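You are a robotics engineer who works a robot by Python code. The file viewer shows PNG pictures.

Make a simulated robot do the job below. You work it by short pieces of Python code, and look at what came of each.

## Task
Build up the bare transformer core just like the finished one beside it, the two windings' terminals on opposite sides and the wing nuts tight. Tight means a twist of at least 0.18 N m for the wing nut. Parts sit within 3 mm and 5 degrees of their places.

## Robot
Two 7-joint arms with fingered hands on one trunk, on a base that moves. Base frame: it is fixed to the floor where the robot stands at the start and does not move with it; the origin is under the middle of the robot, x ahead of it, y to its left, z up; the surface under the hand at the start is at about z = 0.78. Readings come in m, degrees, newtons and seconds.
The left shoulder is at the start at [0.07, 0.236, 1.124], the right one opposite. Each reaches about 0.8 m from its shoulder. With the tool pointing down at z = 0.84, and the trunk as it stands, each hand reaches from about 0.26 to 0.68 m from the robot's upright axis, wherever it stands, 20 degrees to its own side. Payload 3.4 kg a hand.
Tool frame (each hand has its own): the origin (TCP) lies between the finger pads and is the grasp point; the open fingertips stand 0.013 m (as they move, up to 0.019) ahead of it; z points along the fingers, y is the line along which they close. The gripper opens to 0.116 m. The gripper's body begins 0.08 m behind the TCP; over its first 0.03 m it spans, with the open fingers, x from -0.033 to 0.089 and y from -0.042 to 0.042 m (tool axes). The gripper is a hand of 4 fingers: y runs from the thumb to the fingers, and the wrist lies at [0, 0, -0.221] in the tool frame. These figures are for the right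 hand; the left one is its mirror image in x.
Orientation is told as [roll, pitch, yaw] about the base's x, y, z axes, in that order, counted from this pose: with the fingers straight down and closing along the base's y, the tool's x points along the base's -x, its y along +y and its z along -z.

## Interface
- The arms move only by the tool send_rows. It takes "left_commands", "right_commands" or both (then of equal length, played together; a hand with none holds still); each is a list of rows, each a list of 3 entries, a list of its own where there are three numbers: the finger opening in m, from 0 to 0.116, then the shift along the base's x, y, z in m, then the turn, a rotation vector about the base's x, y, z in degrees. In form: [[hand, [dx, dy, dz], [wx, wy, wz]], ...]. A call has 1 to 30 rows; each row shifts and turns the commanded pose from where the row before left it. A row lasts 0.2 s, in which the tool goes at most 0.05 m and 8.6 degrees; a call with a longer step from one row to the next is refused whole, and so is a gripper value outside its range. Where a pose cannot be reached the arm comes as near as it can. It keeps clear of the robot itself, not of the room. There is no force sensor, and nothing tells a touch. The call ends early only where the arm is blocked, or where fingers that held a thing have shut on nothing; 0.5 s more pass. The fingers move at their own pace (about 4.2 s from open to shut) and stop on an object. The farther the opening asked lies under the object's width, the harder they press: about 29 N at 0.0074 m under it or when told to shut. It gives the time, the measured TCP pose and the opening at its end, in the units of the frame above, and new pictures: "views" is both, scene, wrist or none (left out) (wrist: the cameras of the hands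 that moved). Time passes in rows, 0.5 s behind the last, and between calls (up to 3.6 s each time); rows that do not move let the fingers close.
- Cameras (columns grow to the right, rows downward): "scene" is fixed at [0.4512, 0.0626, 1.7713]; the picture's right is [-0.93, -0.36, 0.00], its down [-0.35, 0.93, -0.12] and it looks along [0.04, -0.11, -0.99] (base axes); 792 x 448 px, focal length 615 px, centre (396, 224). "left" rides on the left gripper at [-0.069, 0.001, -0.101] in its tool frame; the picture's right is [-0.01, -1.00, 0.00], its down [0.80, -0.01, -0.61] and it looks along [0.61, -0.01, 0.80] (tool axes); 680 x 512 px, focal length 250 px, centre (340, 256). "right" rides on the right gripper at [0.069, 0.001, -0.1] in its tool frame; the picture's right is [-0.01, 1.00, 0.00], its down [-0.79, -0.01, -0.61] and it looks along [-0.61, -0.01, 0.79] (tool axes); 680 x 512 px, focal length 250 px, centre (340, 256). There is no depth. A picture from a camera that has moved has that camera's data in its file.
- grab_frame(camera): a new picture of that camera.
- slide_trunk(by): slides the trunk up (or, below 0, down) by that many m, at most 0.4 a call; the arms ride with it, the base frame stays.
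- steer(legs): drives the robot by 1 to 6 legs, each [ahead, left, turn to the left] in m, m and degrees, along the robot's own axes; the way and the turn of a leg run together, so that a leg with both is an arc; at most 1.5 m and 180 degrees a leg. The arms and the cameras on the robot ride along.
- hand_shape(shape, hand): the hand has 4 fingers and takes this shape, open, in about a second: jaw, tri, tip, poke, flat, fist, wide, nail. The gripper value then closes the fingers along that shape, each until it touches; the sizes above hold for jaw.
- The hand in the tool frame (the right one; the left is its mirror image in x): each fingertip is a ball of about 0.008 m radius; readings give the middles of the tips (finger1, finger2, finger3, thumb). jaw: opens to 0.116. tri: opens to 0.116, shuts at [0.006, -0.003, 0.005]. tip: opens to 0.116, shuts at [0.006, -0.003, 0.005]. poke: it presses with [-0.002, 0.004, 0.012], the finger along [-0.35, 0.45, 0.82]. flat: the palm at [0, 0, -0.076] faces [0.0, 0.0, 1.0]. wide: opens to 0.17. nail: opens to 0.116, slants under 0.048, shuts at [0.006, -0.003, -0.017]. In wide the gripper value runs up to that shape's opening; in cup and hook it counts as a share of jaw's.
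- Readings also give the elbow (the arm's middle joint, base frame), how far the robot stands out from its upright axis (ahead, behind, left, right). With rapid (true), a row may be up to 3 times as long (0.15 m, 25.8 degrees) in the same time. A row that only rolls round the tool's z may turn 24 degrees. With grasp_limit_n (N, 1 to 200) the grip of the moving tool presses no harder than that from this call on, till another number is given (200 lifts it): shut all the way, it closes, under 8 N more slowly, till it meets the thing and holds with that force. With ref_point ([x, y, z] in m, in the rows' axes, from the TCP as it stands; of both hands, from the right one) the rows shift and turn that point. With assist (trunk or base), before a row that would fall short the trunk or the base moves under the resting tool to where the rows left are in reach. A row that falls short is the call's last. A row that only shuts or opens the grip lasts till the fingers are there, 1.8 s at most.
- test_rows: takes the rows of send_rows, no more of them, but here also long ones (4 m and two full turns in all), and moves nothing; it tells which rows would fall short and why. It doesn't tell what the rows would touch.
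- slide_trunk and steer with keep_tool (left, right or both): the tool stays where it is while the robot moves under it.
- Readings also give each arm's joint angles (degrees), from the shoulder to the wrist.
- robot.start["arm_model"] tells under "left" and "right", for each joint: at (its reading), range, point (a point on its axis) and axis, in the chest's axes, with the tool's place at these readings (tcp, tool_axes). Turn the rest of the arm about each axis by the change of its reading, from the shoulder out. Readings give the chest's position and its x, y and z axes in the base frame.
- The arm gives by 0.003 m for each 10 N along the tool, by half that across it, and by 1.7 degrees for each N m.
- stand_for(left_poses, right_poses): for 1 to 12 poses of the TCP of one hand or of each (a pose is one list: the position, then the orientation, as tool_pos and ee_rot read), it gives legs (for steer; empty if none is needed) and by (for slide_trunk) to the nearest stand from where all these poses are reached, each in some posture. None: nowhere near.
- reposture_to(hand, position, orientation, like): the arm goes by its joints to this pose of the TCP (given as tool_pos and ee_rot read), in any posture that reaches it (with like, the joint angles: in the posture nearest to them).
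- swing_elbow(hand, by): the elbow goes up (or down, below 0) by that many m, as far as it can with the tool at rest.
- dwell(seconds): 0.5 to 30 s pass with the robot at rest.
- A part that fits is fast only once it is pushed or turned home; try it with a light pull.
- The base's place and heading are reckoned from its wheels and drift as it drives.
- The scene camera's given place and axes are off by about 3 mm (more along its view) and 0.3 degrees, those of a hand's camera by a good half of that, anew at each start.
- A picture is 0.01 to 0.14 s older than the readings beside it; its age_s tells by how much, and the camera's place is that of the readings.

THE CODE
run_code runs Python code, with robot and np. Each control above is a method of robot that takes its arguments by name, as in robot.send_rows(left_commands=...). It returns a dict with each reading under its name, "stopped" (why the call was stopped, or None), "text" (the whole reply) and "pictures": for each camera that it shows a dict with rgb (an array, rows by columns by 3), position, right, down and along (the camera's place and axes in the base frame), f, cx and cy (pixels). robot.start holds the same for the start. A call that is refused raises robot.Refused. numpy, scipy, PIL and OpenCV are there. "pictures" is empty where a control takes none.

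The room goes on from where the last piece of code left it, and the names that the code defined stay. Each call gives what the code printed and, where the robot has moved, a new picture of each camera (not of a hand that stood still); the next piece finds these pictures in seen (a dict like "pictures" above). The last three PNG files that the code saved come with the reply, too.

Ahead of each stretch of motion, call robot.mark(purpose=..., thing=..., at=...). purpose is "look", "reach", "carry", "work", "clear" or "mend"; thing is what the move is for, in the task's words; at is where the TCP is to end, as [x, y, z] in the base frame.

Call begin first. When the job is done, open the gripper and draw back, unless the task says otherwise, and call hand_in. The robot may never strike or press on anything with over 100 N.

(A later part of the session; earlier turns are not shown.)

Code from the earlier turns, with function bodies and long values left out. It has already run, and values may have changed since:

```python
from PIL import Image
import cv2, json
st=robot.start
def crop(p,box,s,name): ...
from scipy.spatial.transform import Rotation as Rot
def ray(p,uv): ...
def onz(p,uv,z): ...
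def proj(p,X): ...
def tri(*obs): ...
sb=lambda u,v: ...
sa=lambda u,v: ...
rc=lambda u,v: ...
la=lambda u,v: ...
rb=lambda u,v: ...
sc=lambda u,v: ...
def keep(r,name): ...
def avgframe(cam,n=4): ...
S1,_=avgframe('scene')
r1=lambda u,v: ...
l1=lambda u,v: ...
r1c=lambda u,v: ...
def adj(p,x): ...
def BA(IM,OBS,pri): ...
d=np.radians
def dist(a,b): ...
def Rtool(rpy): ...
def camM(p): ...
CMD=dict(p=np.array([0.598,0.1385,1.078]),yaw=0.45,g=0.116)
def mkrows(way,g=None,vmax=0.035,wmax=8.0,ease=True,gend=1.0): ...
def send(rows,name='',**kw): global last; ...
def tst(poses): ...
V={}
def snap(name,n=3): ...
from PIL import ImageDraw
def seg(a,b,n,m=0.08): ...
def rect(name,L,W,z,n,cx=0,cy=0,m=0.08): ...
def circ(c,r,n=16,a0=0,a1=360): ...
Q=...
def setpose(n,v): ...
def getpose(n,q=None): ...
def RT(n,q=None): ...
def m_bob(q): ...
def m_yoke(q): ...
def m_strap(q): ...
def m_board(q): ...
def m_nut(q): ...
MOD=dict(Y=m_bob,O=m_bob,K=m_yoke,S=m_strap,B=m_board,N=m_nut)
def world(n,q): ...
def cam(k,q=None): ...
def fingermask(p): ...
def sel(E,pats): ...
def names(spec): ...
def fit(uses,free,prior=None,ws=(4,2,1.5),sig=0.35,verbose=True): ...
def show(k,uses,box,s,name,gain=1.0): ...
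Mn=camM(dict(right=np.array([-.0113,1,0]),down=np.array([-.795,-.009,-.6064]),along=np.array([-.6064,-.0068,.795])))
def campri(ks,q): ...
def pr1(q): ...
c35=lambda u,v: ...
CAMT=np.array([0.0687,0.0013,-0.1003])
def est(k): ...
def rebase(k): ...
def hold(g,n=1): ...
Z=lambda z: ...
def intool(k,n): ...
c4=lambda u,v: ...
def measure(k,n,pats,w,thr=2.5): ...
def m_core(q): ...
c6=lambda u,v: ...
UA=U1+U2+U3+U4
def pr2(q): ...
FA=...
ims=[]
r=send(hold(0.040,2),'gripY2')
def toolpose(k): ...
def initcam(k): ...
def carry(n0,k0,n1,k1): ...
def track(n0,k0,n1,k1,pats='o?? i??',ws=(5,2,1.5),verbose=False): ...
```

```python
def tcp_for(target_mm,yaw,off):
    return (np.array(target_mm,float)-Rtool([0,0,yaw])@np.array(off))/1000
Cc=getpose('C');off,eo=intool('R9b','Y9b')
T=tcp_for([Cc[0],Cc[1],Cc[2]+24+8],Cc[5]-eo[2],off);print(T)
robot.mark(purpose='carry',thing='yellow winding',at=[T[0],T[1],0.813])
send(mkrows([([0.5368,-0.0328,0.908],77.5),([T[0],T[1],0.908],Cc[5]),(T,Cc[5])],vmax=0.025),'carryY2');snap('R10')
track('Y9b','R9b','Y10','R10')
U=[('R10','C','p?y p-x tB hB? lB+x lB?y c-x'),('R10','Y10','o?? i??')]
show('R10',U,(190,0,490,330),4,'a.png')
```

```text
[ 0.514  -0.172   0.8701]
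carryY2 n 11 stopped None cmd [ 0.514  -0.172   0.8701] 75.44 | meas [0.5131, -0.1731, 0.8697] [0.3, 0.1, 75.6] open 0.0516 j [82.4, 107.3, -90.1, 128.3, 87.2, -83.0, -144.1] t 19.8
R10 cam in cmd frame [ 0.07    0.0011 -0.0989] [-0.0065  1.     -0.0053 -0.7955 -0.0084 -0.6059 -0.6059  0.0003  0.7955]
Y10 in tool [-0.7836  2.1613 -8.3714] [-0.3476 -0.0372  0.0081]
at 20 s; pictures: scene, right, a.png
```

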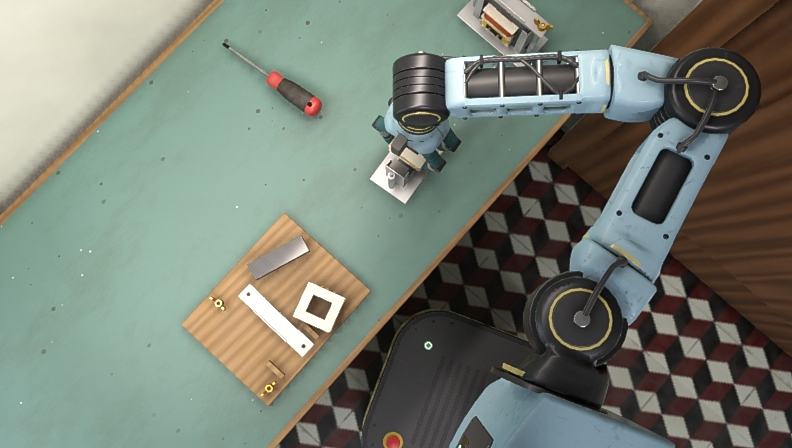

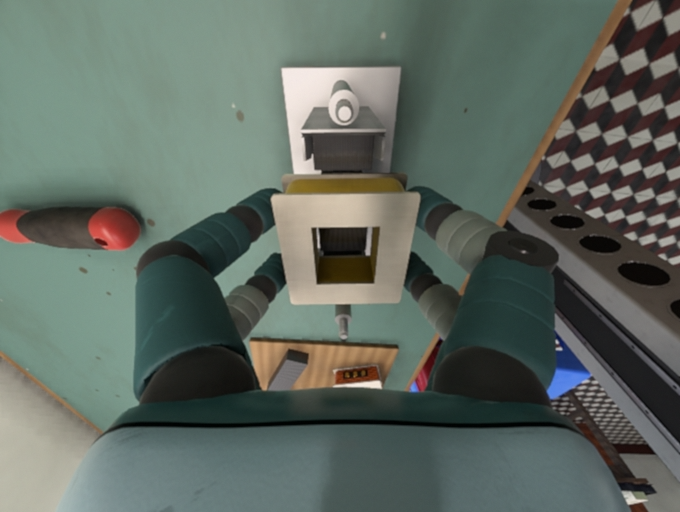

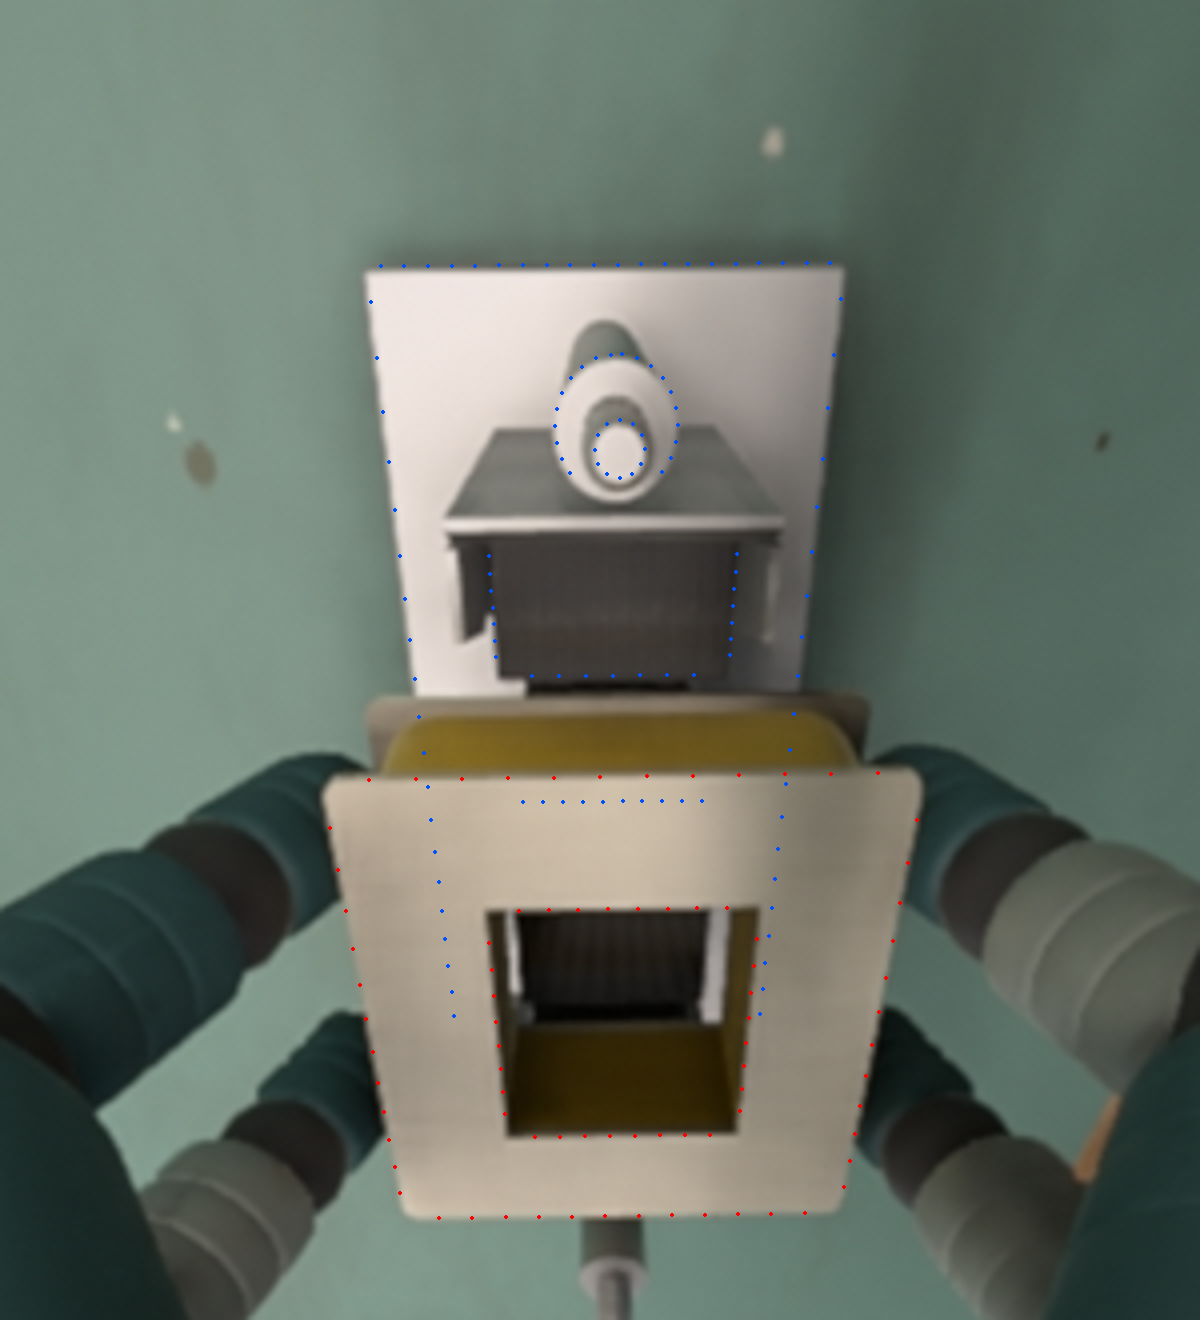

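```python
print(last['right_elbow'])
_measure=measure
def measure(k,n,pats,w,thr=2.5):
    out=_measure(k,n,pats,w,thr);occ=V[k].get('occ')
    if occ is None or n in V[k].get('held',()): return out
    res=[]
    for kk,nn_,e,i,U_,N_ in out:
        ok=~occ[U_[:,1].astype(int).clip(0,511),U_[:,0].astype(int).clip(0,679)]
        if ok.any(): res.append((kk,nn_,e,i[ok],U_[ok],N_[ok]))
    return res
def boxpts(n,L,W,z0,z1,cx=0):
    R,t=RT(n);return np.array([[cx+a*L/2,b*W/2,z] for a in(-1,1) for b in(-1,1) for z in(z0,z1)])@R.T+t
def hullmask(k,Pw):
    m=np.zeros((512,680),np.uint8);cv2.fillConvexPoly(m,cv2.convexHull(proj(cam(k),Pw).astype(np.int32)),1);return m>0
def occ_bob(k,n):
    m=hullmask(k,boxpts(n,Q['bL'],Q['bW'],0,-Q['bH']))&~(hullmask(k,boxpts(n,Q['bl'],Q['bw'],0,0))&hullmask(k,boxpts(n,Q['bl'],Q['bw'],-Q['bH'],-Q['bH'])))
    V[k]['occ']=cv2.dilate(m.astype(np.uint8),np.ones((5,5),np.uint8))>0;V[k]['held']=(n,)
def rel(n,ref='C'):
    R,t=RT(n);Rc,tc=RT(ref);return np.r_[Rc.T@(t-tc),Rot.from_matrix(Rc.T@R).as_euler('xyz',degrees=True)]
def relpt(n,p,ref='C'):
    R,t=RT(n);Rc,tc=RT(ref);return Rc.T@(R@np.array(p,float)+t-tc)
Q['bH']=23.5
occ_bob('R10','Y10')
U5=[('R10','C','p?y p-x tB hB? lB+x lB-y c?y c+x tA'),('R10','B','t-x')]
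fit(U5,'R10:xyzabc',lambda q:campri(['R10'],q),ws=(3,2,1.5))
U5+=[('R7','C','p?y p+x'),('R7','Y6','o?? i?? ib+x ib?y ob-x'),('R7','B','t-x t+y'),('R4','Y','ib+x ib?y ob-x')]
fit([u for u in U5 if u[0]=='R7'],'R7:xyzabc',lambda q:campri(['R7'],q),ws=(5,2,1.5))
UA2=UA+U5
def pr3(q): return np.r_[campri(['R1','R2','R3','R4','R5','R6','R7','R10'],q),getpose('L1',q)/[2,2,2,.22,.22,.22],getpose('S0',q)/[5,5,5,.3,.3,.5],getpose('R0',q)/[4,4,2,.25,.25,.5],(getpose('S0',q)-getpose('S2',q))/.01]
FA2=FA+' R7:xyzabc R10:xyzabc bH'
fit(UA2,FA2,pr3,ws=(1.5,1.5),verbose=False)
for s_ in 'm C Y6 O K S B N1 N2 R10'.split(): print(s_,getpose(s_))
print({k:round(v,2) for k,v in Q.items() if '.' not in k})
fit(U5[:2],'R10:xyzabc',lambda q:campri(['R10'],q),ws=(1.5,))
track('Y9b','R9b','Y10','R10',pats='o?? i?? ib+x ib?y ob-x',verbose=True)
print('rel',rel('Y10'),'bottom',relpt('Y10',[0,0,-Q['bH']]))
show('R10',U5+[('R10','Y10','o?? i?? ib+x ib?y ob-x')],(260,160,430,345),7,'a.png',1.5)
```

```text
[0.2219, -0.2586, 1.13]
R10 C n 108 mad 0.25 c+x:-0.5
R10 B n 24 mad 0.26 
   R10.x=0.47(0.08) R10.y=-2.12(0.06) R10.z=-0.13(0.09) R10.a=-0.05(0.03) R10.b=0.07(0.04) R10.c=-0.00(0.04)
R7 C n 25 mad 0.41 p-y:-1.0
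R7 Y6 n 99 mad 0.30 o-x:-0.8 o+y:-0.7 o-y:0.8 ib+x:-0.6
R7 B n 22 mad 0.31 
   R7.x=0.30(0.15) R7.y=-1.62(0.09) R7.z=-0.63(0.09) R7.a=0.04(0.05) R7.b=0.20(0.07) R7.c=0.16(0.04)
m [ 1.7528 -0.504   0.4388 -0.0794  0.0593 -0.0586]
C [ 511.6434 -170.7358  847.1837    0.        0.       75.464 ]
Y6 [535.7871 -32.438  802.0067   0.       0.      78.3501]
O [559.786  111.3111 809.6301   0.       0.      -2.8044]
K [650.1251  63.213  801.8472   0.       0.      50.1707]
S [617.5106 155.5943 790.104    0.       0.     -21.0759]
B [625.1409 137.6697 785.5769   0.       0.      69.5197]
N1 [586.3423 254.9923 796.       0.       0.      66.    ]
N2 [710.8107 163.6935 795.4288   0.       0.     -18.    ]
R10 [ 0.0918 -2.0713 -0.1915 -0.0037  0.0763  0.0254]
{'bL': 62.41, 'bW': 58.44, 'bl': 32.9, 'bw': 28.95, 'bH': 22.0, 'kL': 95.93, 'kW': 27.86, 'kH': 15.49, 'sL': 140.44, 'sW': 26.17, 'sD': 120.25, 'sr': 3.44, 'dL': 238.49, 'dW': 188.34, 'nr': 3.14, 'nR': 5.73, 'cl': 31.73, 'cw': 27.91, 'cL': 96.09, 'cH': 49.36, 'pL': 142.92, 'pW': 71.23, 'pz': -65.12, 'tz': 29.48, 'tr': 1.99, 'hz': 16.36, 'hr': 5.55, 'gz': 8.0, 'gx': 50.0, 'gy': 16.0}
R10 C n 109 mad 0.11 
R10 B n 24 mad 0.06 
   R10.x=0.09(0.08) R10.y=-2.07(0.05) R10.z=-0.19(0.08) R10.a=-0.00(0.02) R10.b=0.08(0.03) R10.c=0.03(0.04)
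R10 Y10 n 110 mad 0.19 ib+x:1.3
   Y10.x=510.48(0.04) Y10.y=-172.34(0.06) Y10.z=877.47(0.09) Y10.a=-0.33(0.16) Y10.b=0.16(0.10) Y10.c=75.60(0.10)
Y10 in tool [-0.267   2.8124 -8.5163] [-0.6235  0.162  -0.078 ]
rel [-1.8409  0.7273 30.2907 -0.328   0.1628  0.1355] bottom [-1.9032  0.6012  8.2899]
at 20 s; pictures: a.png
```

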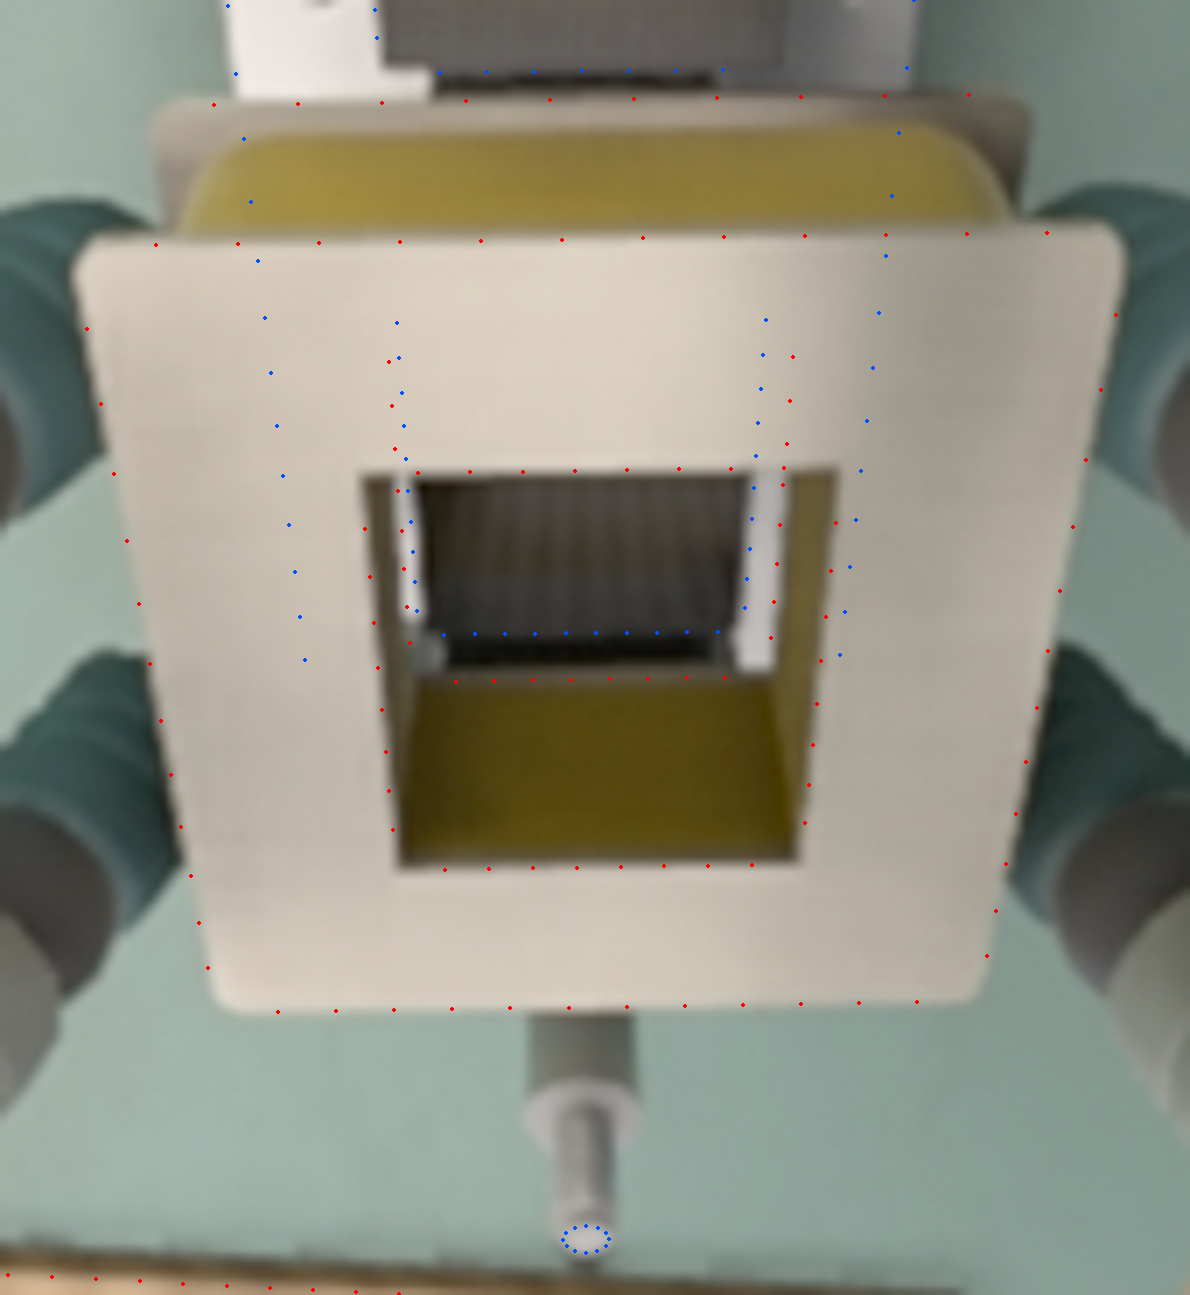

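```python
Q['bH']=24.;Q['bF']=22.2
def m_bob(q): return {**rect('o',q['bL'],q['bW'],0,12),**rect('i',q['bl'],q['bw'],0,8,m=.12),**rect('ib',q['bl'],q['bw'],-q['bH'],8,m=.12),**rect('ob',q['bL'],q['bW'],-q['bF'],10)}
MOD['Y']=MOD['O']=m_bob
def nudge(dx,dy,dz,dyaw=0,name='nudge',vmax=0.004,g=None,**kw):
    Rc,_=RT('C');return send(mkrows([(CMD['p']+Rc@np.array([dx,dy,dz])/1000,CMD['yaw']+dyaw)],vmax=vmax,g=g),name,**kw)
def bobcheck(k,n,k0,n0,cp='p?y p-x tB hB? lB+x lB-y c?y c+x tA',bp='o?? i?? ib?y ob-x'):
    snap(k);track(n0,k0,n,k,pats=bp);occ_bob(k,n)
    fit([(k,'C',cp)],k+':xyzabc',lambda q:campri([k],q),ws=(3,2,1.5))
    track(n0,k0,n,k,pats=bp);print('rel',rel(n),'bottom',relpt(n,[0,0,-Q['bH']]))
    show(k,[(k,'C',cp),(k,n,bp)],(250,60,440,345),4.5,'a.png',1.5)
nudge(1.9,-0.6,-4.0,-0.1)
bobcheck('R11','Y11','R10','Y10')
```

```text
nudge n 3 stopped None cmd [ 0.5151 -0.1703  0.8661] 75.34 | meas [0.5138, -0.1706, 0.8665] [0.3, 0.1, 75.6] open 0.0516 j [82.1, 106.8, -90.3, 128.3, 86.8, -82.6, -143.4] t 20.7
R11 cam in cmd frame [ 0.0702  0.0003 -0.1007] [-0.0037  1.     -0.0048 -0.7959 -0.0059 -0.6054 -0.6054  0.0015  0.7959]
Y11 in tool [-0.1652  2.753  -8.4375] [-0.3409 -0.0429 -0.1997]
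R11 C n 114 mad 0.13 
   R11.x=-0.60(0.08) R11.y=-0.94(0.07) R11.z=-0.54(0.08) R11.a=-0.05(0.03) R11.b=0.01(0.04) R11.c=-0.06(0.04)
Y11 in tool [-0.1652  2.753  -8.4375] [-0.3409 -0.0429 -0.1997]
rel [ 0.554   0.0946 27.5716 -0.1529  0.0296 -0.0134] bottom [0.5416 0.0306 3.5717]
at 21 s; pictures: scene, a.png
```

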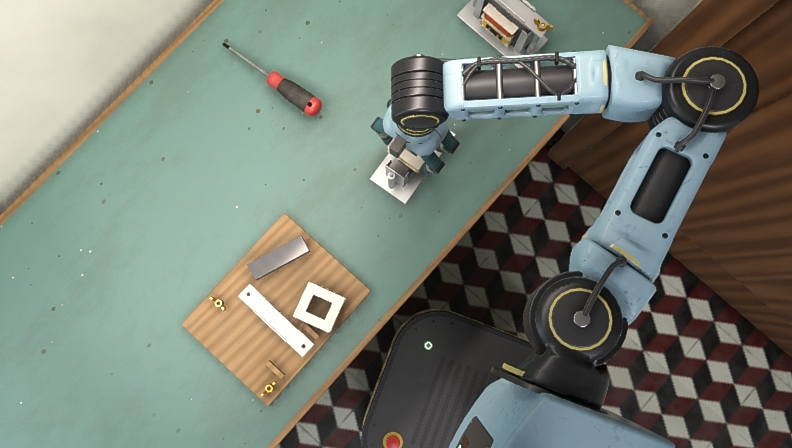

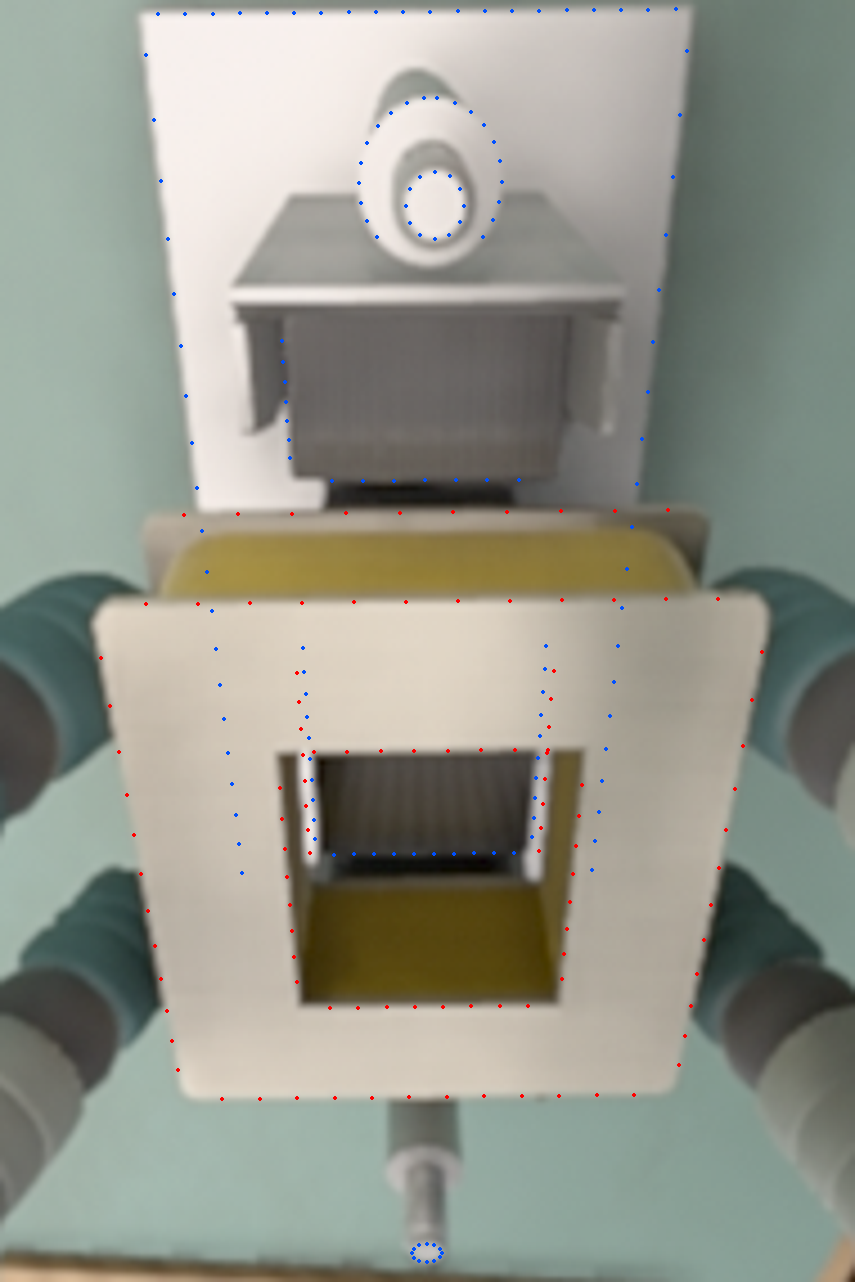

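```python
def crow(dx,dy,dz,dyaw=0,g=None):
    Rc,_=RT('C');return [float(CMD['g'] if g is None else g),[float(v) for v in Rc@np.array([dx,dy,dz])/1000],[0.,0.,float(dyaw)]]
send([crow(-0.5,0,-2),crow(0,0,-2),crow(0,0,-2),crow(0,0,-2)],'enterY')
bobcheck('R12','Y12','R11','Y11',cp='p?y p-x tB hB? lB-y tA',bp='o?? i??')
```

```text
enterY n 4 stopped None cmd [ 0.5149 -0.1708  0.8581] 75.34 | meas [0.5142, -0.1716, 0.8577] [0.3, 0.1, 75.6] open 0.0516 j [81.2, 106.4, -91.3, 127.9, 86.0, -81.1, -143.3] t 22.0
R12 cam in cmd frame [ 0.0679 -0.0007 -0.0999] [-0.0057  1.     -0.0067 -0.7954 -0.0086 -0.606  -0.606   0.0019  0.7954]
Y12 in tool [-0.1811  2.7567 -8.3998] [-0.3838 -0.0768 -0.1905]
R12 C n 87 mad 0.11 
   R12.x=-1.34(0.07) R12.y=-2.49(0.06) R12.z=-0.25(0.09) R12.a=-0.09(0.03) R12.b=-0.06(0.04) R12.c=0.02(0.05)
Y12 in tool [-0.1811  2.7567 -8.3998] [-0.3838 -0.0768 -0.1905]
rel [ 0.7295 -0.534  19.0625 -0.1621 -0.031  -0.0365] bottom [ 0.7424 -0.6019 -4.9374]
at 22 s; pictures: scene, right, a.png
```

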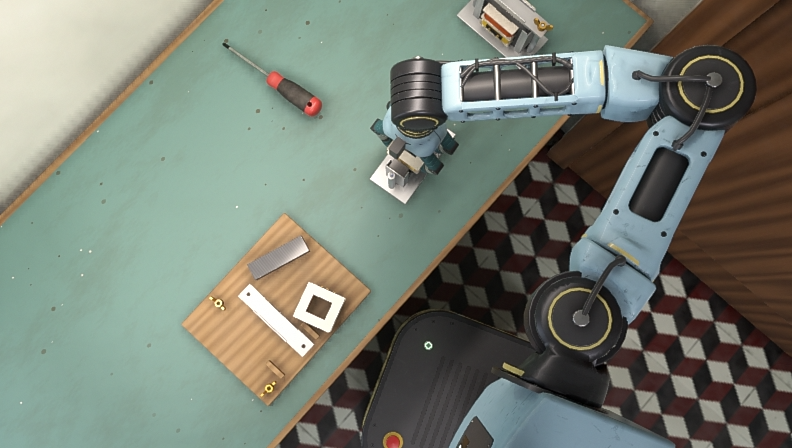

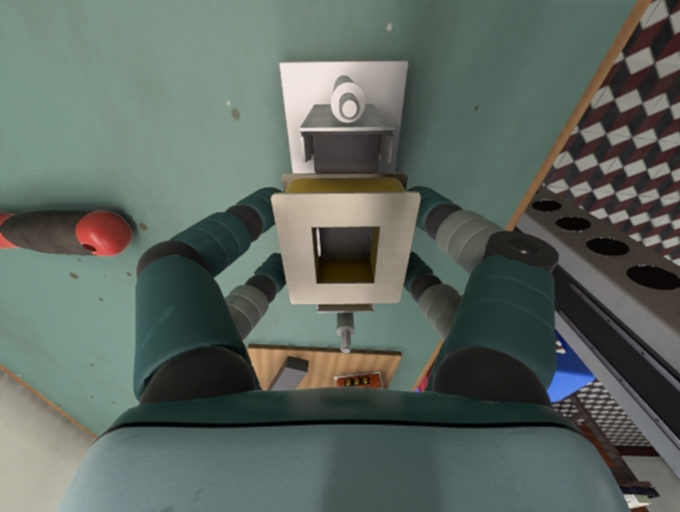

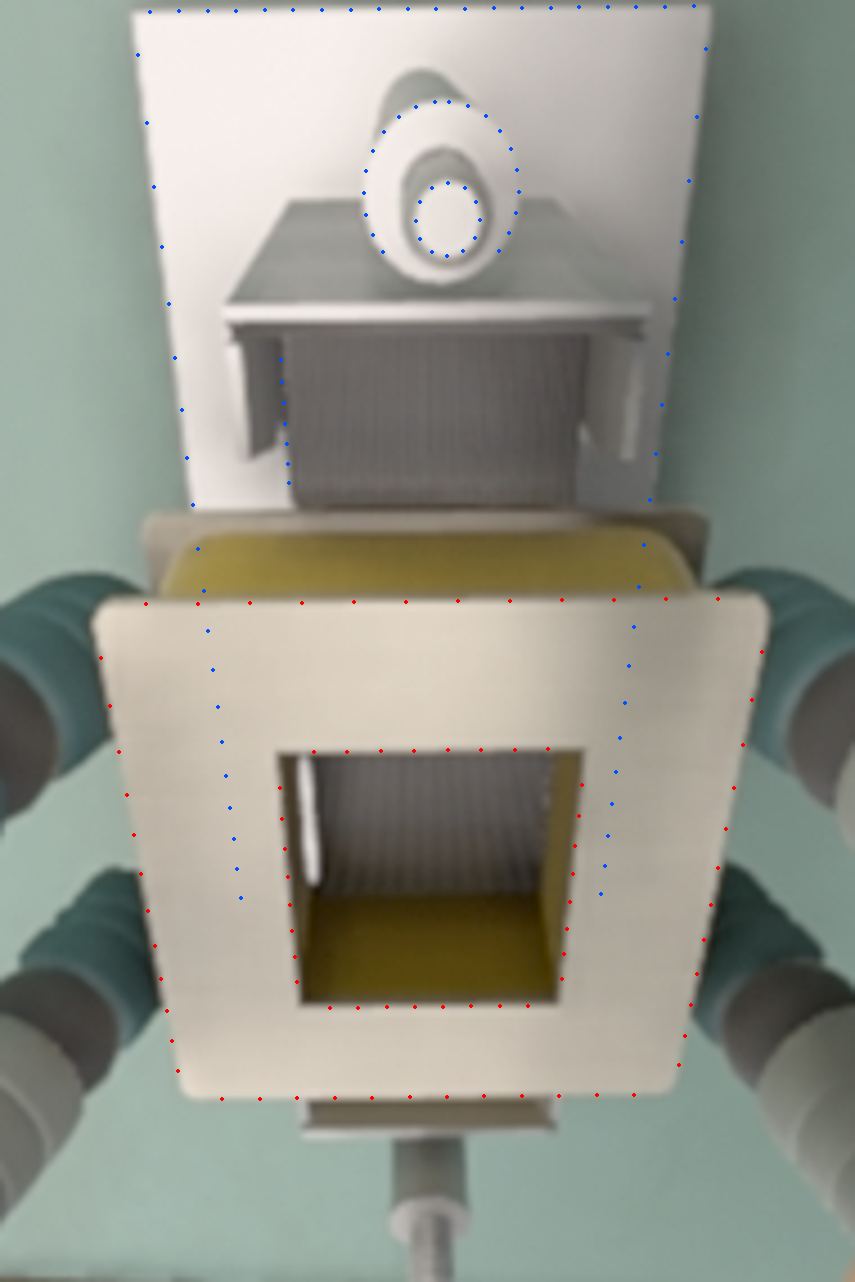

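```python
send([crow(-0.6,0.6,-4),crow(0,0,-8),crow(0,0,-9),crow(0,0,-9),crow(0,0,-7),crow(0,0,-4),crow(0,0,-2.5)],'seatY')
bobcheck('R13','Y13','R12','Y12',cp='p?y p-x tB hB? c?y c+x c-x lB+x tA',bp='o?y')
print(last['right_fingertips'])
```

```text
seatY n 7 stopped None cmd [ 0.5142 -0.1712  0.8146] 75.34 | meas [0.5141, -0.1708, 0.8147] [0.3, 0.1, 75.6] open 0.0516 j [76.8, 104.1, -95.8, 125.9, 81.5, -73.2, -142.2] t 23.9
R13 cam in cmd frame [ 0.0681  0.0006 -0.1001] [-0.0051  1.     -0.0053 -0.7956 -0.0073 -0.6058 -0.6058  0.0011  0.7956]
Y13 in tool [-0.2273  2.7529 -8.3244] [-0.3763 -0.0299 -0.1838]
R13 C n 79 mad 0.16 
   R13.x=-0.10(0.03) R13.y=-1.90(0.03) R13.z=-0.62(0.05) R13.a=-0.11(0.02) R13.b=-0.01(0.03) R13.c=0.03(0.04)
Y13 in tool [-0.2275  2.7512 -8.3244] [-0.367  -0.0284 -0.184 ]
rel [  0.7833   0.2539 -24.7499  -0.1838   0.0652   0.012 ] bottom [  0.7559   0.1769 -48.7497]
[[0.0189, 0.0346, 0.0056], [-0.0191, 0.0351, 0.0047], [-0.0187, -0.0329, 0.0044], [0.0186, -0.0334, 0.0036]]
at 24 s; pictures: scene, right, a.png
```

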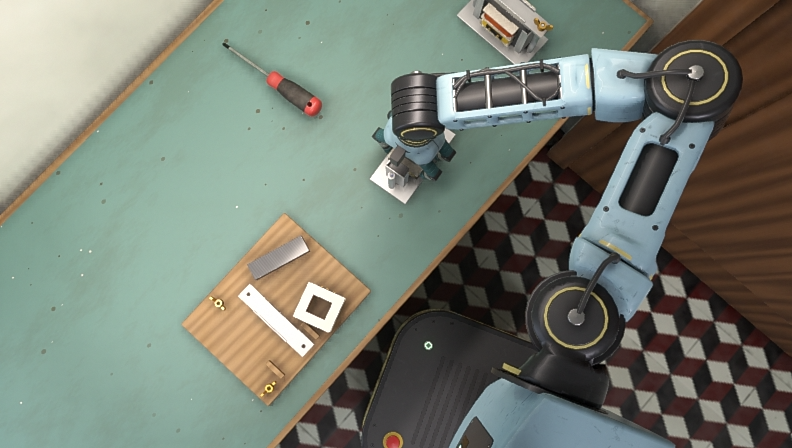

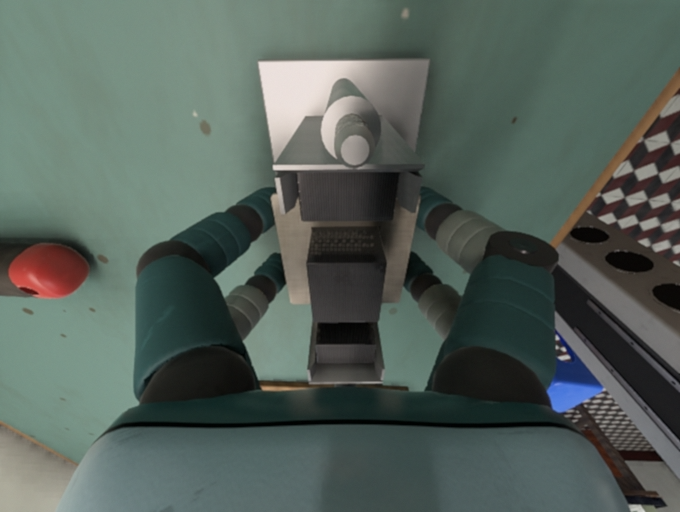

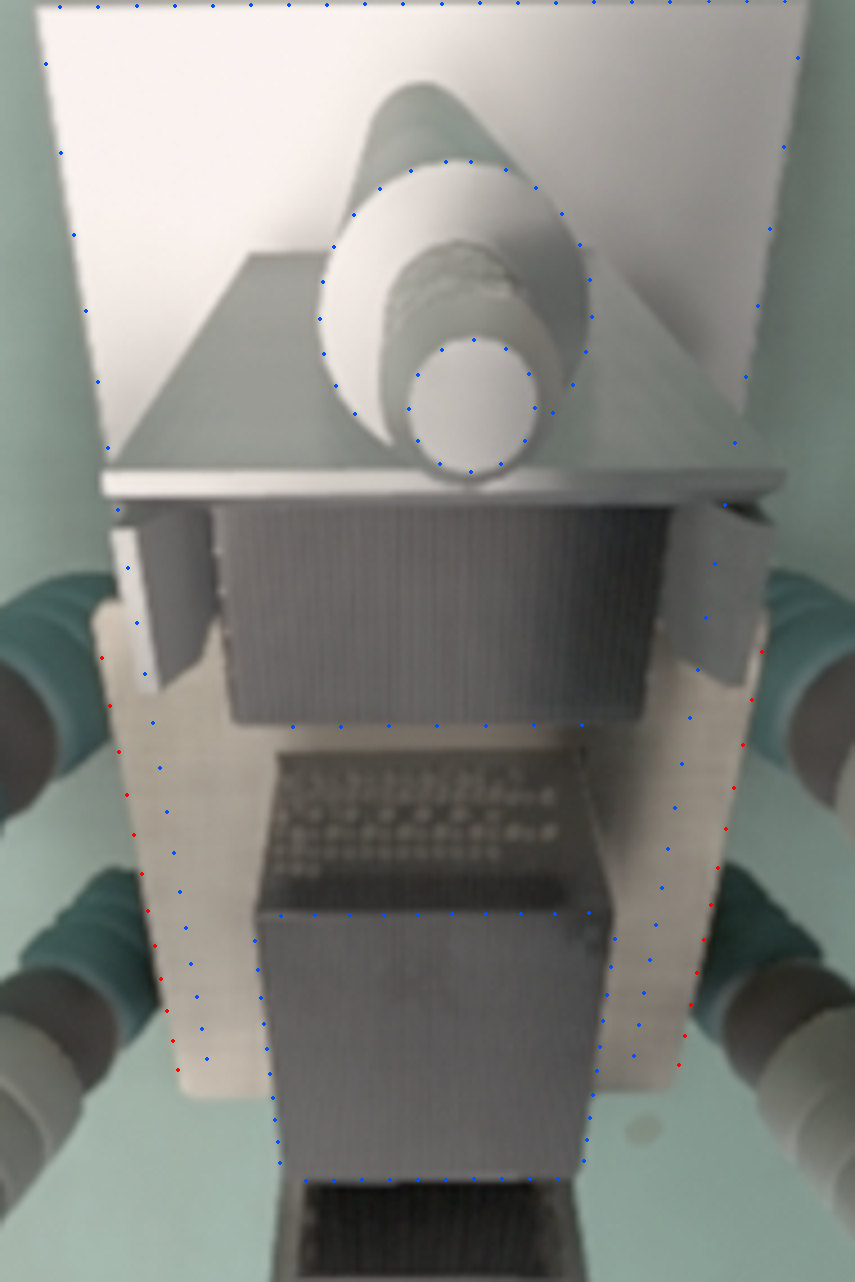

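```python
def inf(n,X): R,t=RT(n);return R.T@(X-t)
for nm,obs in dict(
 railA=[('R2',c35(808,190)),('R1',r1(697,392)),('S0',sa(733,697))],
 railB=[('R2',c35(693,288)),('R1',r1(643,563)),('S0',sa(660,637)),('R3',c35(866,17))],
 lipA_out=[('R3',c35(872,97)),('R2',c35(712,317)),('R4',(425,19.5))],
 lipB=[('R3',c35(882,308)),('R2',c35(773,418)),('R4',(423,108)),('L1',l1(418,857))],
 lipC=[('R3',c35(453,388)),('R2',c35(566,572)),('R4',(248,136.5)),('L1',l1(652,601))]).items():
    X_,e=tri(*[(cam(k),uv) for k,uv in obs]);print(nm,X_,e,'inO',inf('O',X_),'inS',inf('S',X_))
for uv in[(795,155),(808,190),(693,288),(675,258)]: print(inf('O',onz(cam('R2'),c35(*uv),796.)))
print('strap in O',rel('S','O'),'yoke in O',rel('K','O'),'board',rel('B','O'))
crop(V['R4'],(130,0,540,160),3.5,'a.png');crop(V['R6'],(240,255,410,385),8,'b.png');crop(V['R4'],(125,175,225,245),12,'c.png')
```

```text
railA [546.539  160.2493 789.9303] [array([-0.7, -0.5]), array([ 0.3, -0.1]), array([-0.1,  0.1])] inO [-15.6255  48.2314 -19.6999] inS [-67.8979 -21.1782  -0.1737]
railB [576.8017 149.1541 793.9298] [array([ 0.9, -0.4]), array([ 0.3, -1.2]), array([-1. , -1.5]), array([1.3, 1.2])] inO [ 15.1438  38.6302 -15.7003] inS [-35.6698 -20.6485   3.8259]
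lipA_out [579.7378 156.2021 794.6346] [array([-0., -1.]), array([0.3, 0.2]), array([-0.4,  0.4])] inO [ 17.7316  45.8134 -14.9955] inS [-35.4645 -13.0161   4.5307]
lipB [589.0777 181.0181 795.4888] [array([-0.5,  1. ]), array([-0.6, -0.7]), array([-1.1,  1.6]), array([-0.3,  0.5])] inO [ 25.8461  71.0567 -14.1414] inS [-35.6734  13.4984   5.3848]
lipC [655.4231 155.0309 795.471 ] [array([ 0.7, -0. ]), array([-0.5,  0.1]), array([1.7, 0.4]), array([ 0.4, -0.3])] inO [ 93.3835  48.3466 -14.1592] inS [35.579  13.1077  5.367 ]
[-18.1801  42.0641 -13.6301]
[-15.2294  48.5088 -13.6301]
[ 15.7227  38.1321 -13.6301]
[ 13.5123  31.1369 -13.6301]
strap in O [ 55.4889  47.0545 -19.5262   0.       0.     -18.2715] yoke in O [ 92.5842 -43.6205  -7.7829   0.       0.      52.9751] board [ 63.987   29.5246 -24.0532   0.       0.      72.3241]
at 24 s; pictures: a.png, b.png, c.png
```

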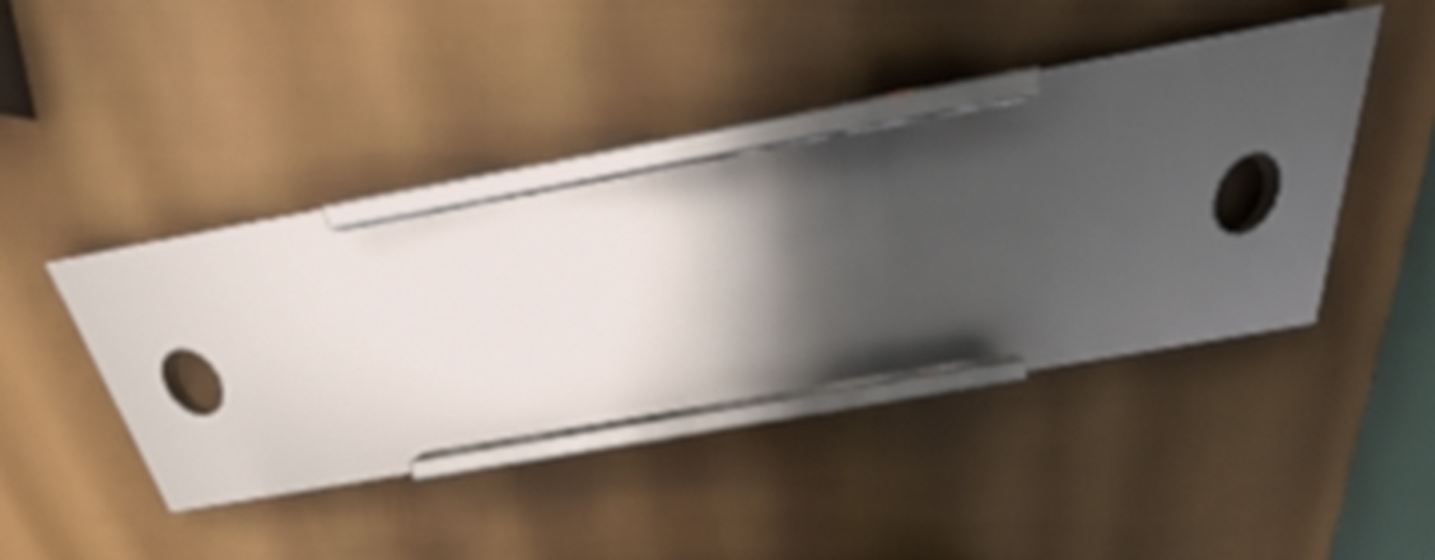

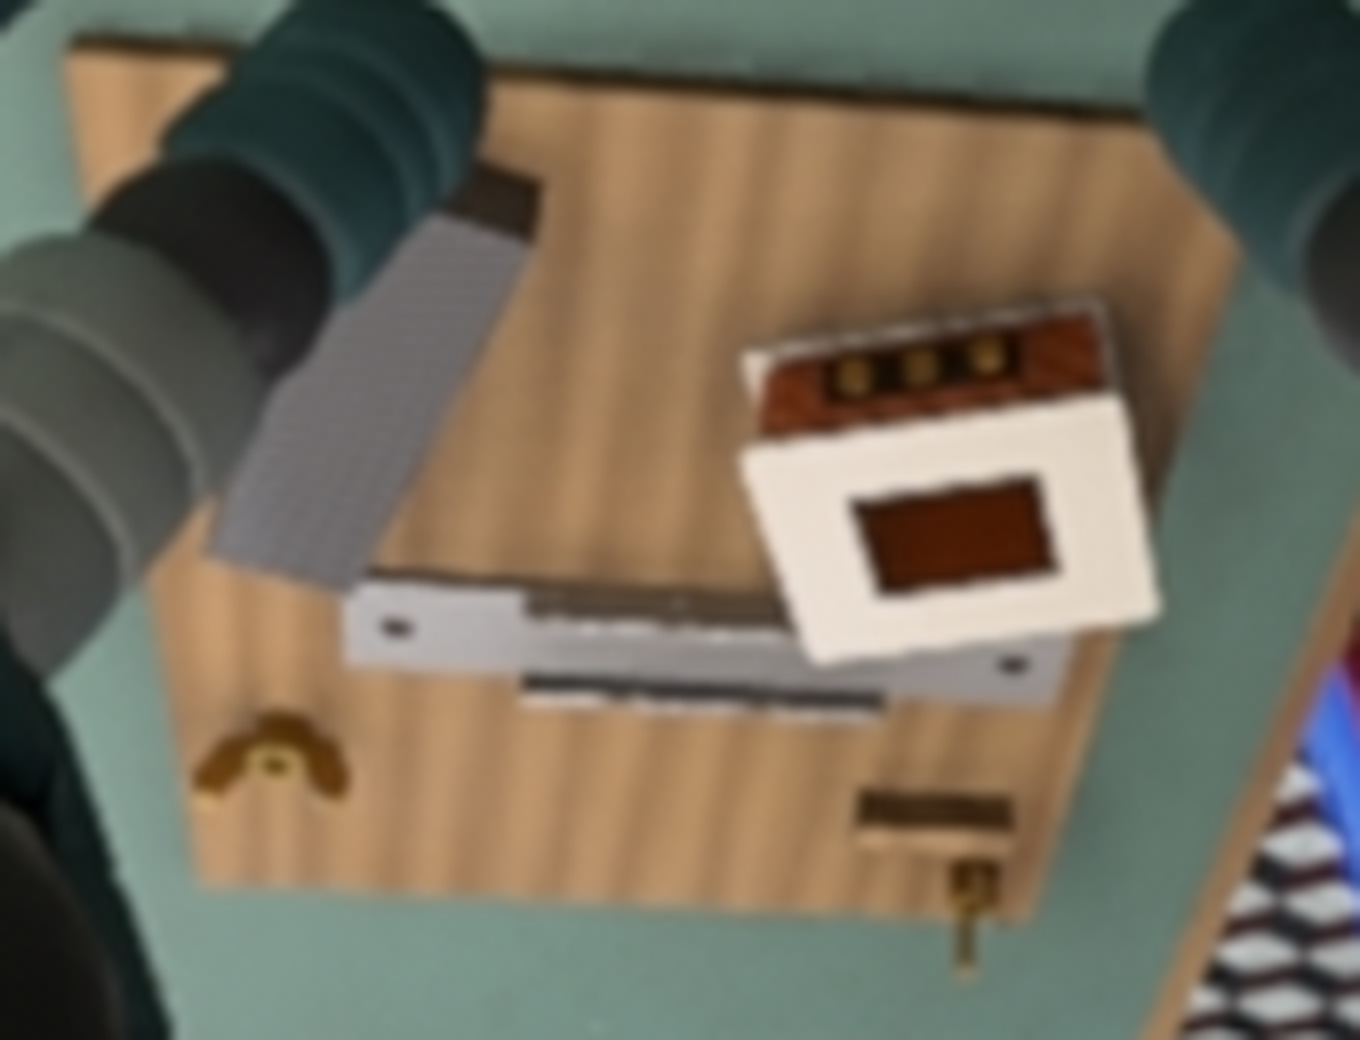

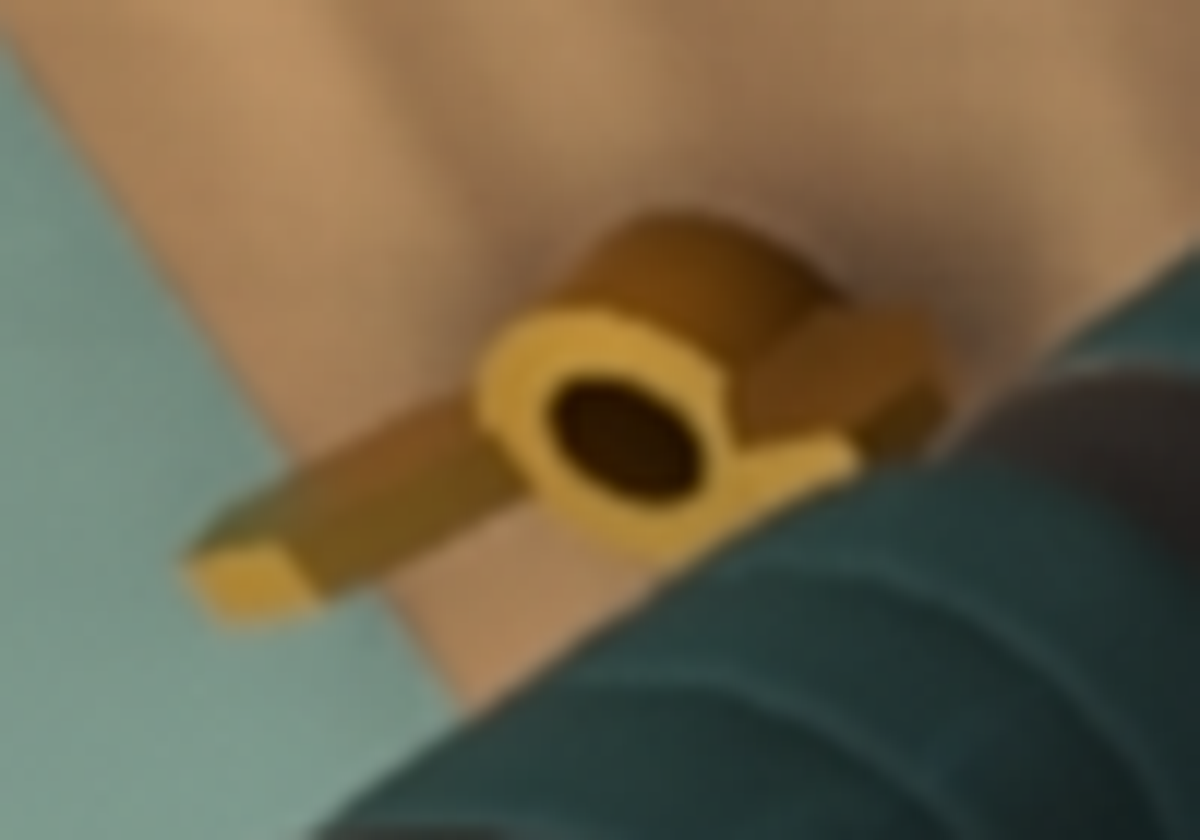

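```python
robot.mark(purpose='clear',thing='yellow winding',at=[0.514,-0.171,0.905])
send(hold(0.067,1),'openY');snap('R14')
Ro,to=RT('O');TO=(to+Ro@np.array([1.,-3.,0]))/1000
robot.mark(purpose='reach',thing='orange winding',at=[TO[0],TO[1],0.807])
p0=CMD['p'].copy()
send(mkrows([([p0[0],p0[1],0.885],75.4),([p0[0]+.002,p0[1]+0.015,0.912],72),([TO[0],TO[1]-0.02,0.885],2),([TO[0],TO[1],0.835],-2.8)],vmax=0.035),'toO');snap('R15')
initcam('R15');U6=[('R15','O','o?? i?? ob-x'),('R15','B','t-x t+y'),('R15','S','e- h- s-?')]
fit(U6,'R15:xyzabc',lambda q:campri(['R15'],q),ws=(6,3,1.5));print(intool('R15','O'),last['right_fingertips'])
show('R15',U6,(140,0,540,300),3.5,'a.png');crop(V['R14'],(240,150,450,400),4,'b.png')
```

```text
openY n 1 stopped None cmd [ 0.5142 -0.1712  0.8146] 75.34 | meas [0.5142, -0.1708, 0.8134] [0.3, 0.1, 75.6] open 0.0684 j [76.7, 104.1, -95.9, 125.9, 81.3, -73.1, -142.2] t 25.2
R14 cam in cmd frame [ 0.0685 -0.     -0.0992] [-0.0053  1.     -0.0052 -0.7966 -0.0074 -0.6045 -0.6045  0.0009  0.7966]
toO n 14 stopped None cmd [0.5606 0.1083 0.835 ] -2.8 | meas [0.5608, 0.108, 0.8343] [-0.1, -0.1, -2.5] open 0.0682 j [79.5, 51.2, -92.8, 127.5, 77.8, -85.4, -10.0] t 29.1
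R15 cam in cmd frame [ 0.0677  0.0005 -0.0995] [-0.0069  1.      0.0019 -0.7935 -0.0044 -0.6085 -0.6085 -0.0057  0.7935]
R15 O n 90 mad 0.11 
R15 B n 35 mad 0.43 t+y:0.5
R15 S n 12 mad 0.20 
   R15.x=-2.51(0.18) R15.y=-0.87(0.18) R15.z=-0.73(0.13) R15.a=0.05(0.07) R15.b=0.11(0.08) R15.c=0.07(0.03)
(array([ 1.4427,  4.2662, 24.3861]), array([ 0.1458,  0.0981, -0.2608])) [[0.019, 0.0421, 0.0046], [-0.0192, 0.0424, 0.005], [-0.0187, -0.0416, 0.0047], [0.0186, -0.0423, 0.0045]]
at 29 s; pictures: scene, right, a.png, b.png
```

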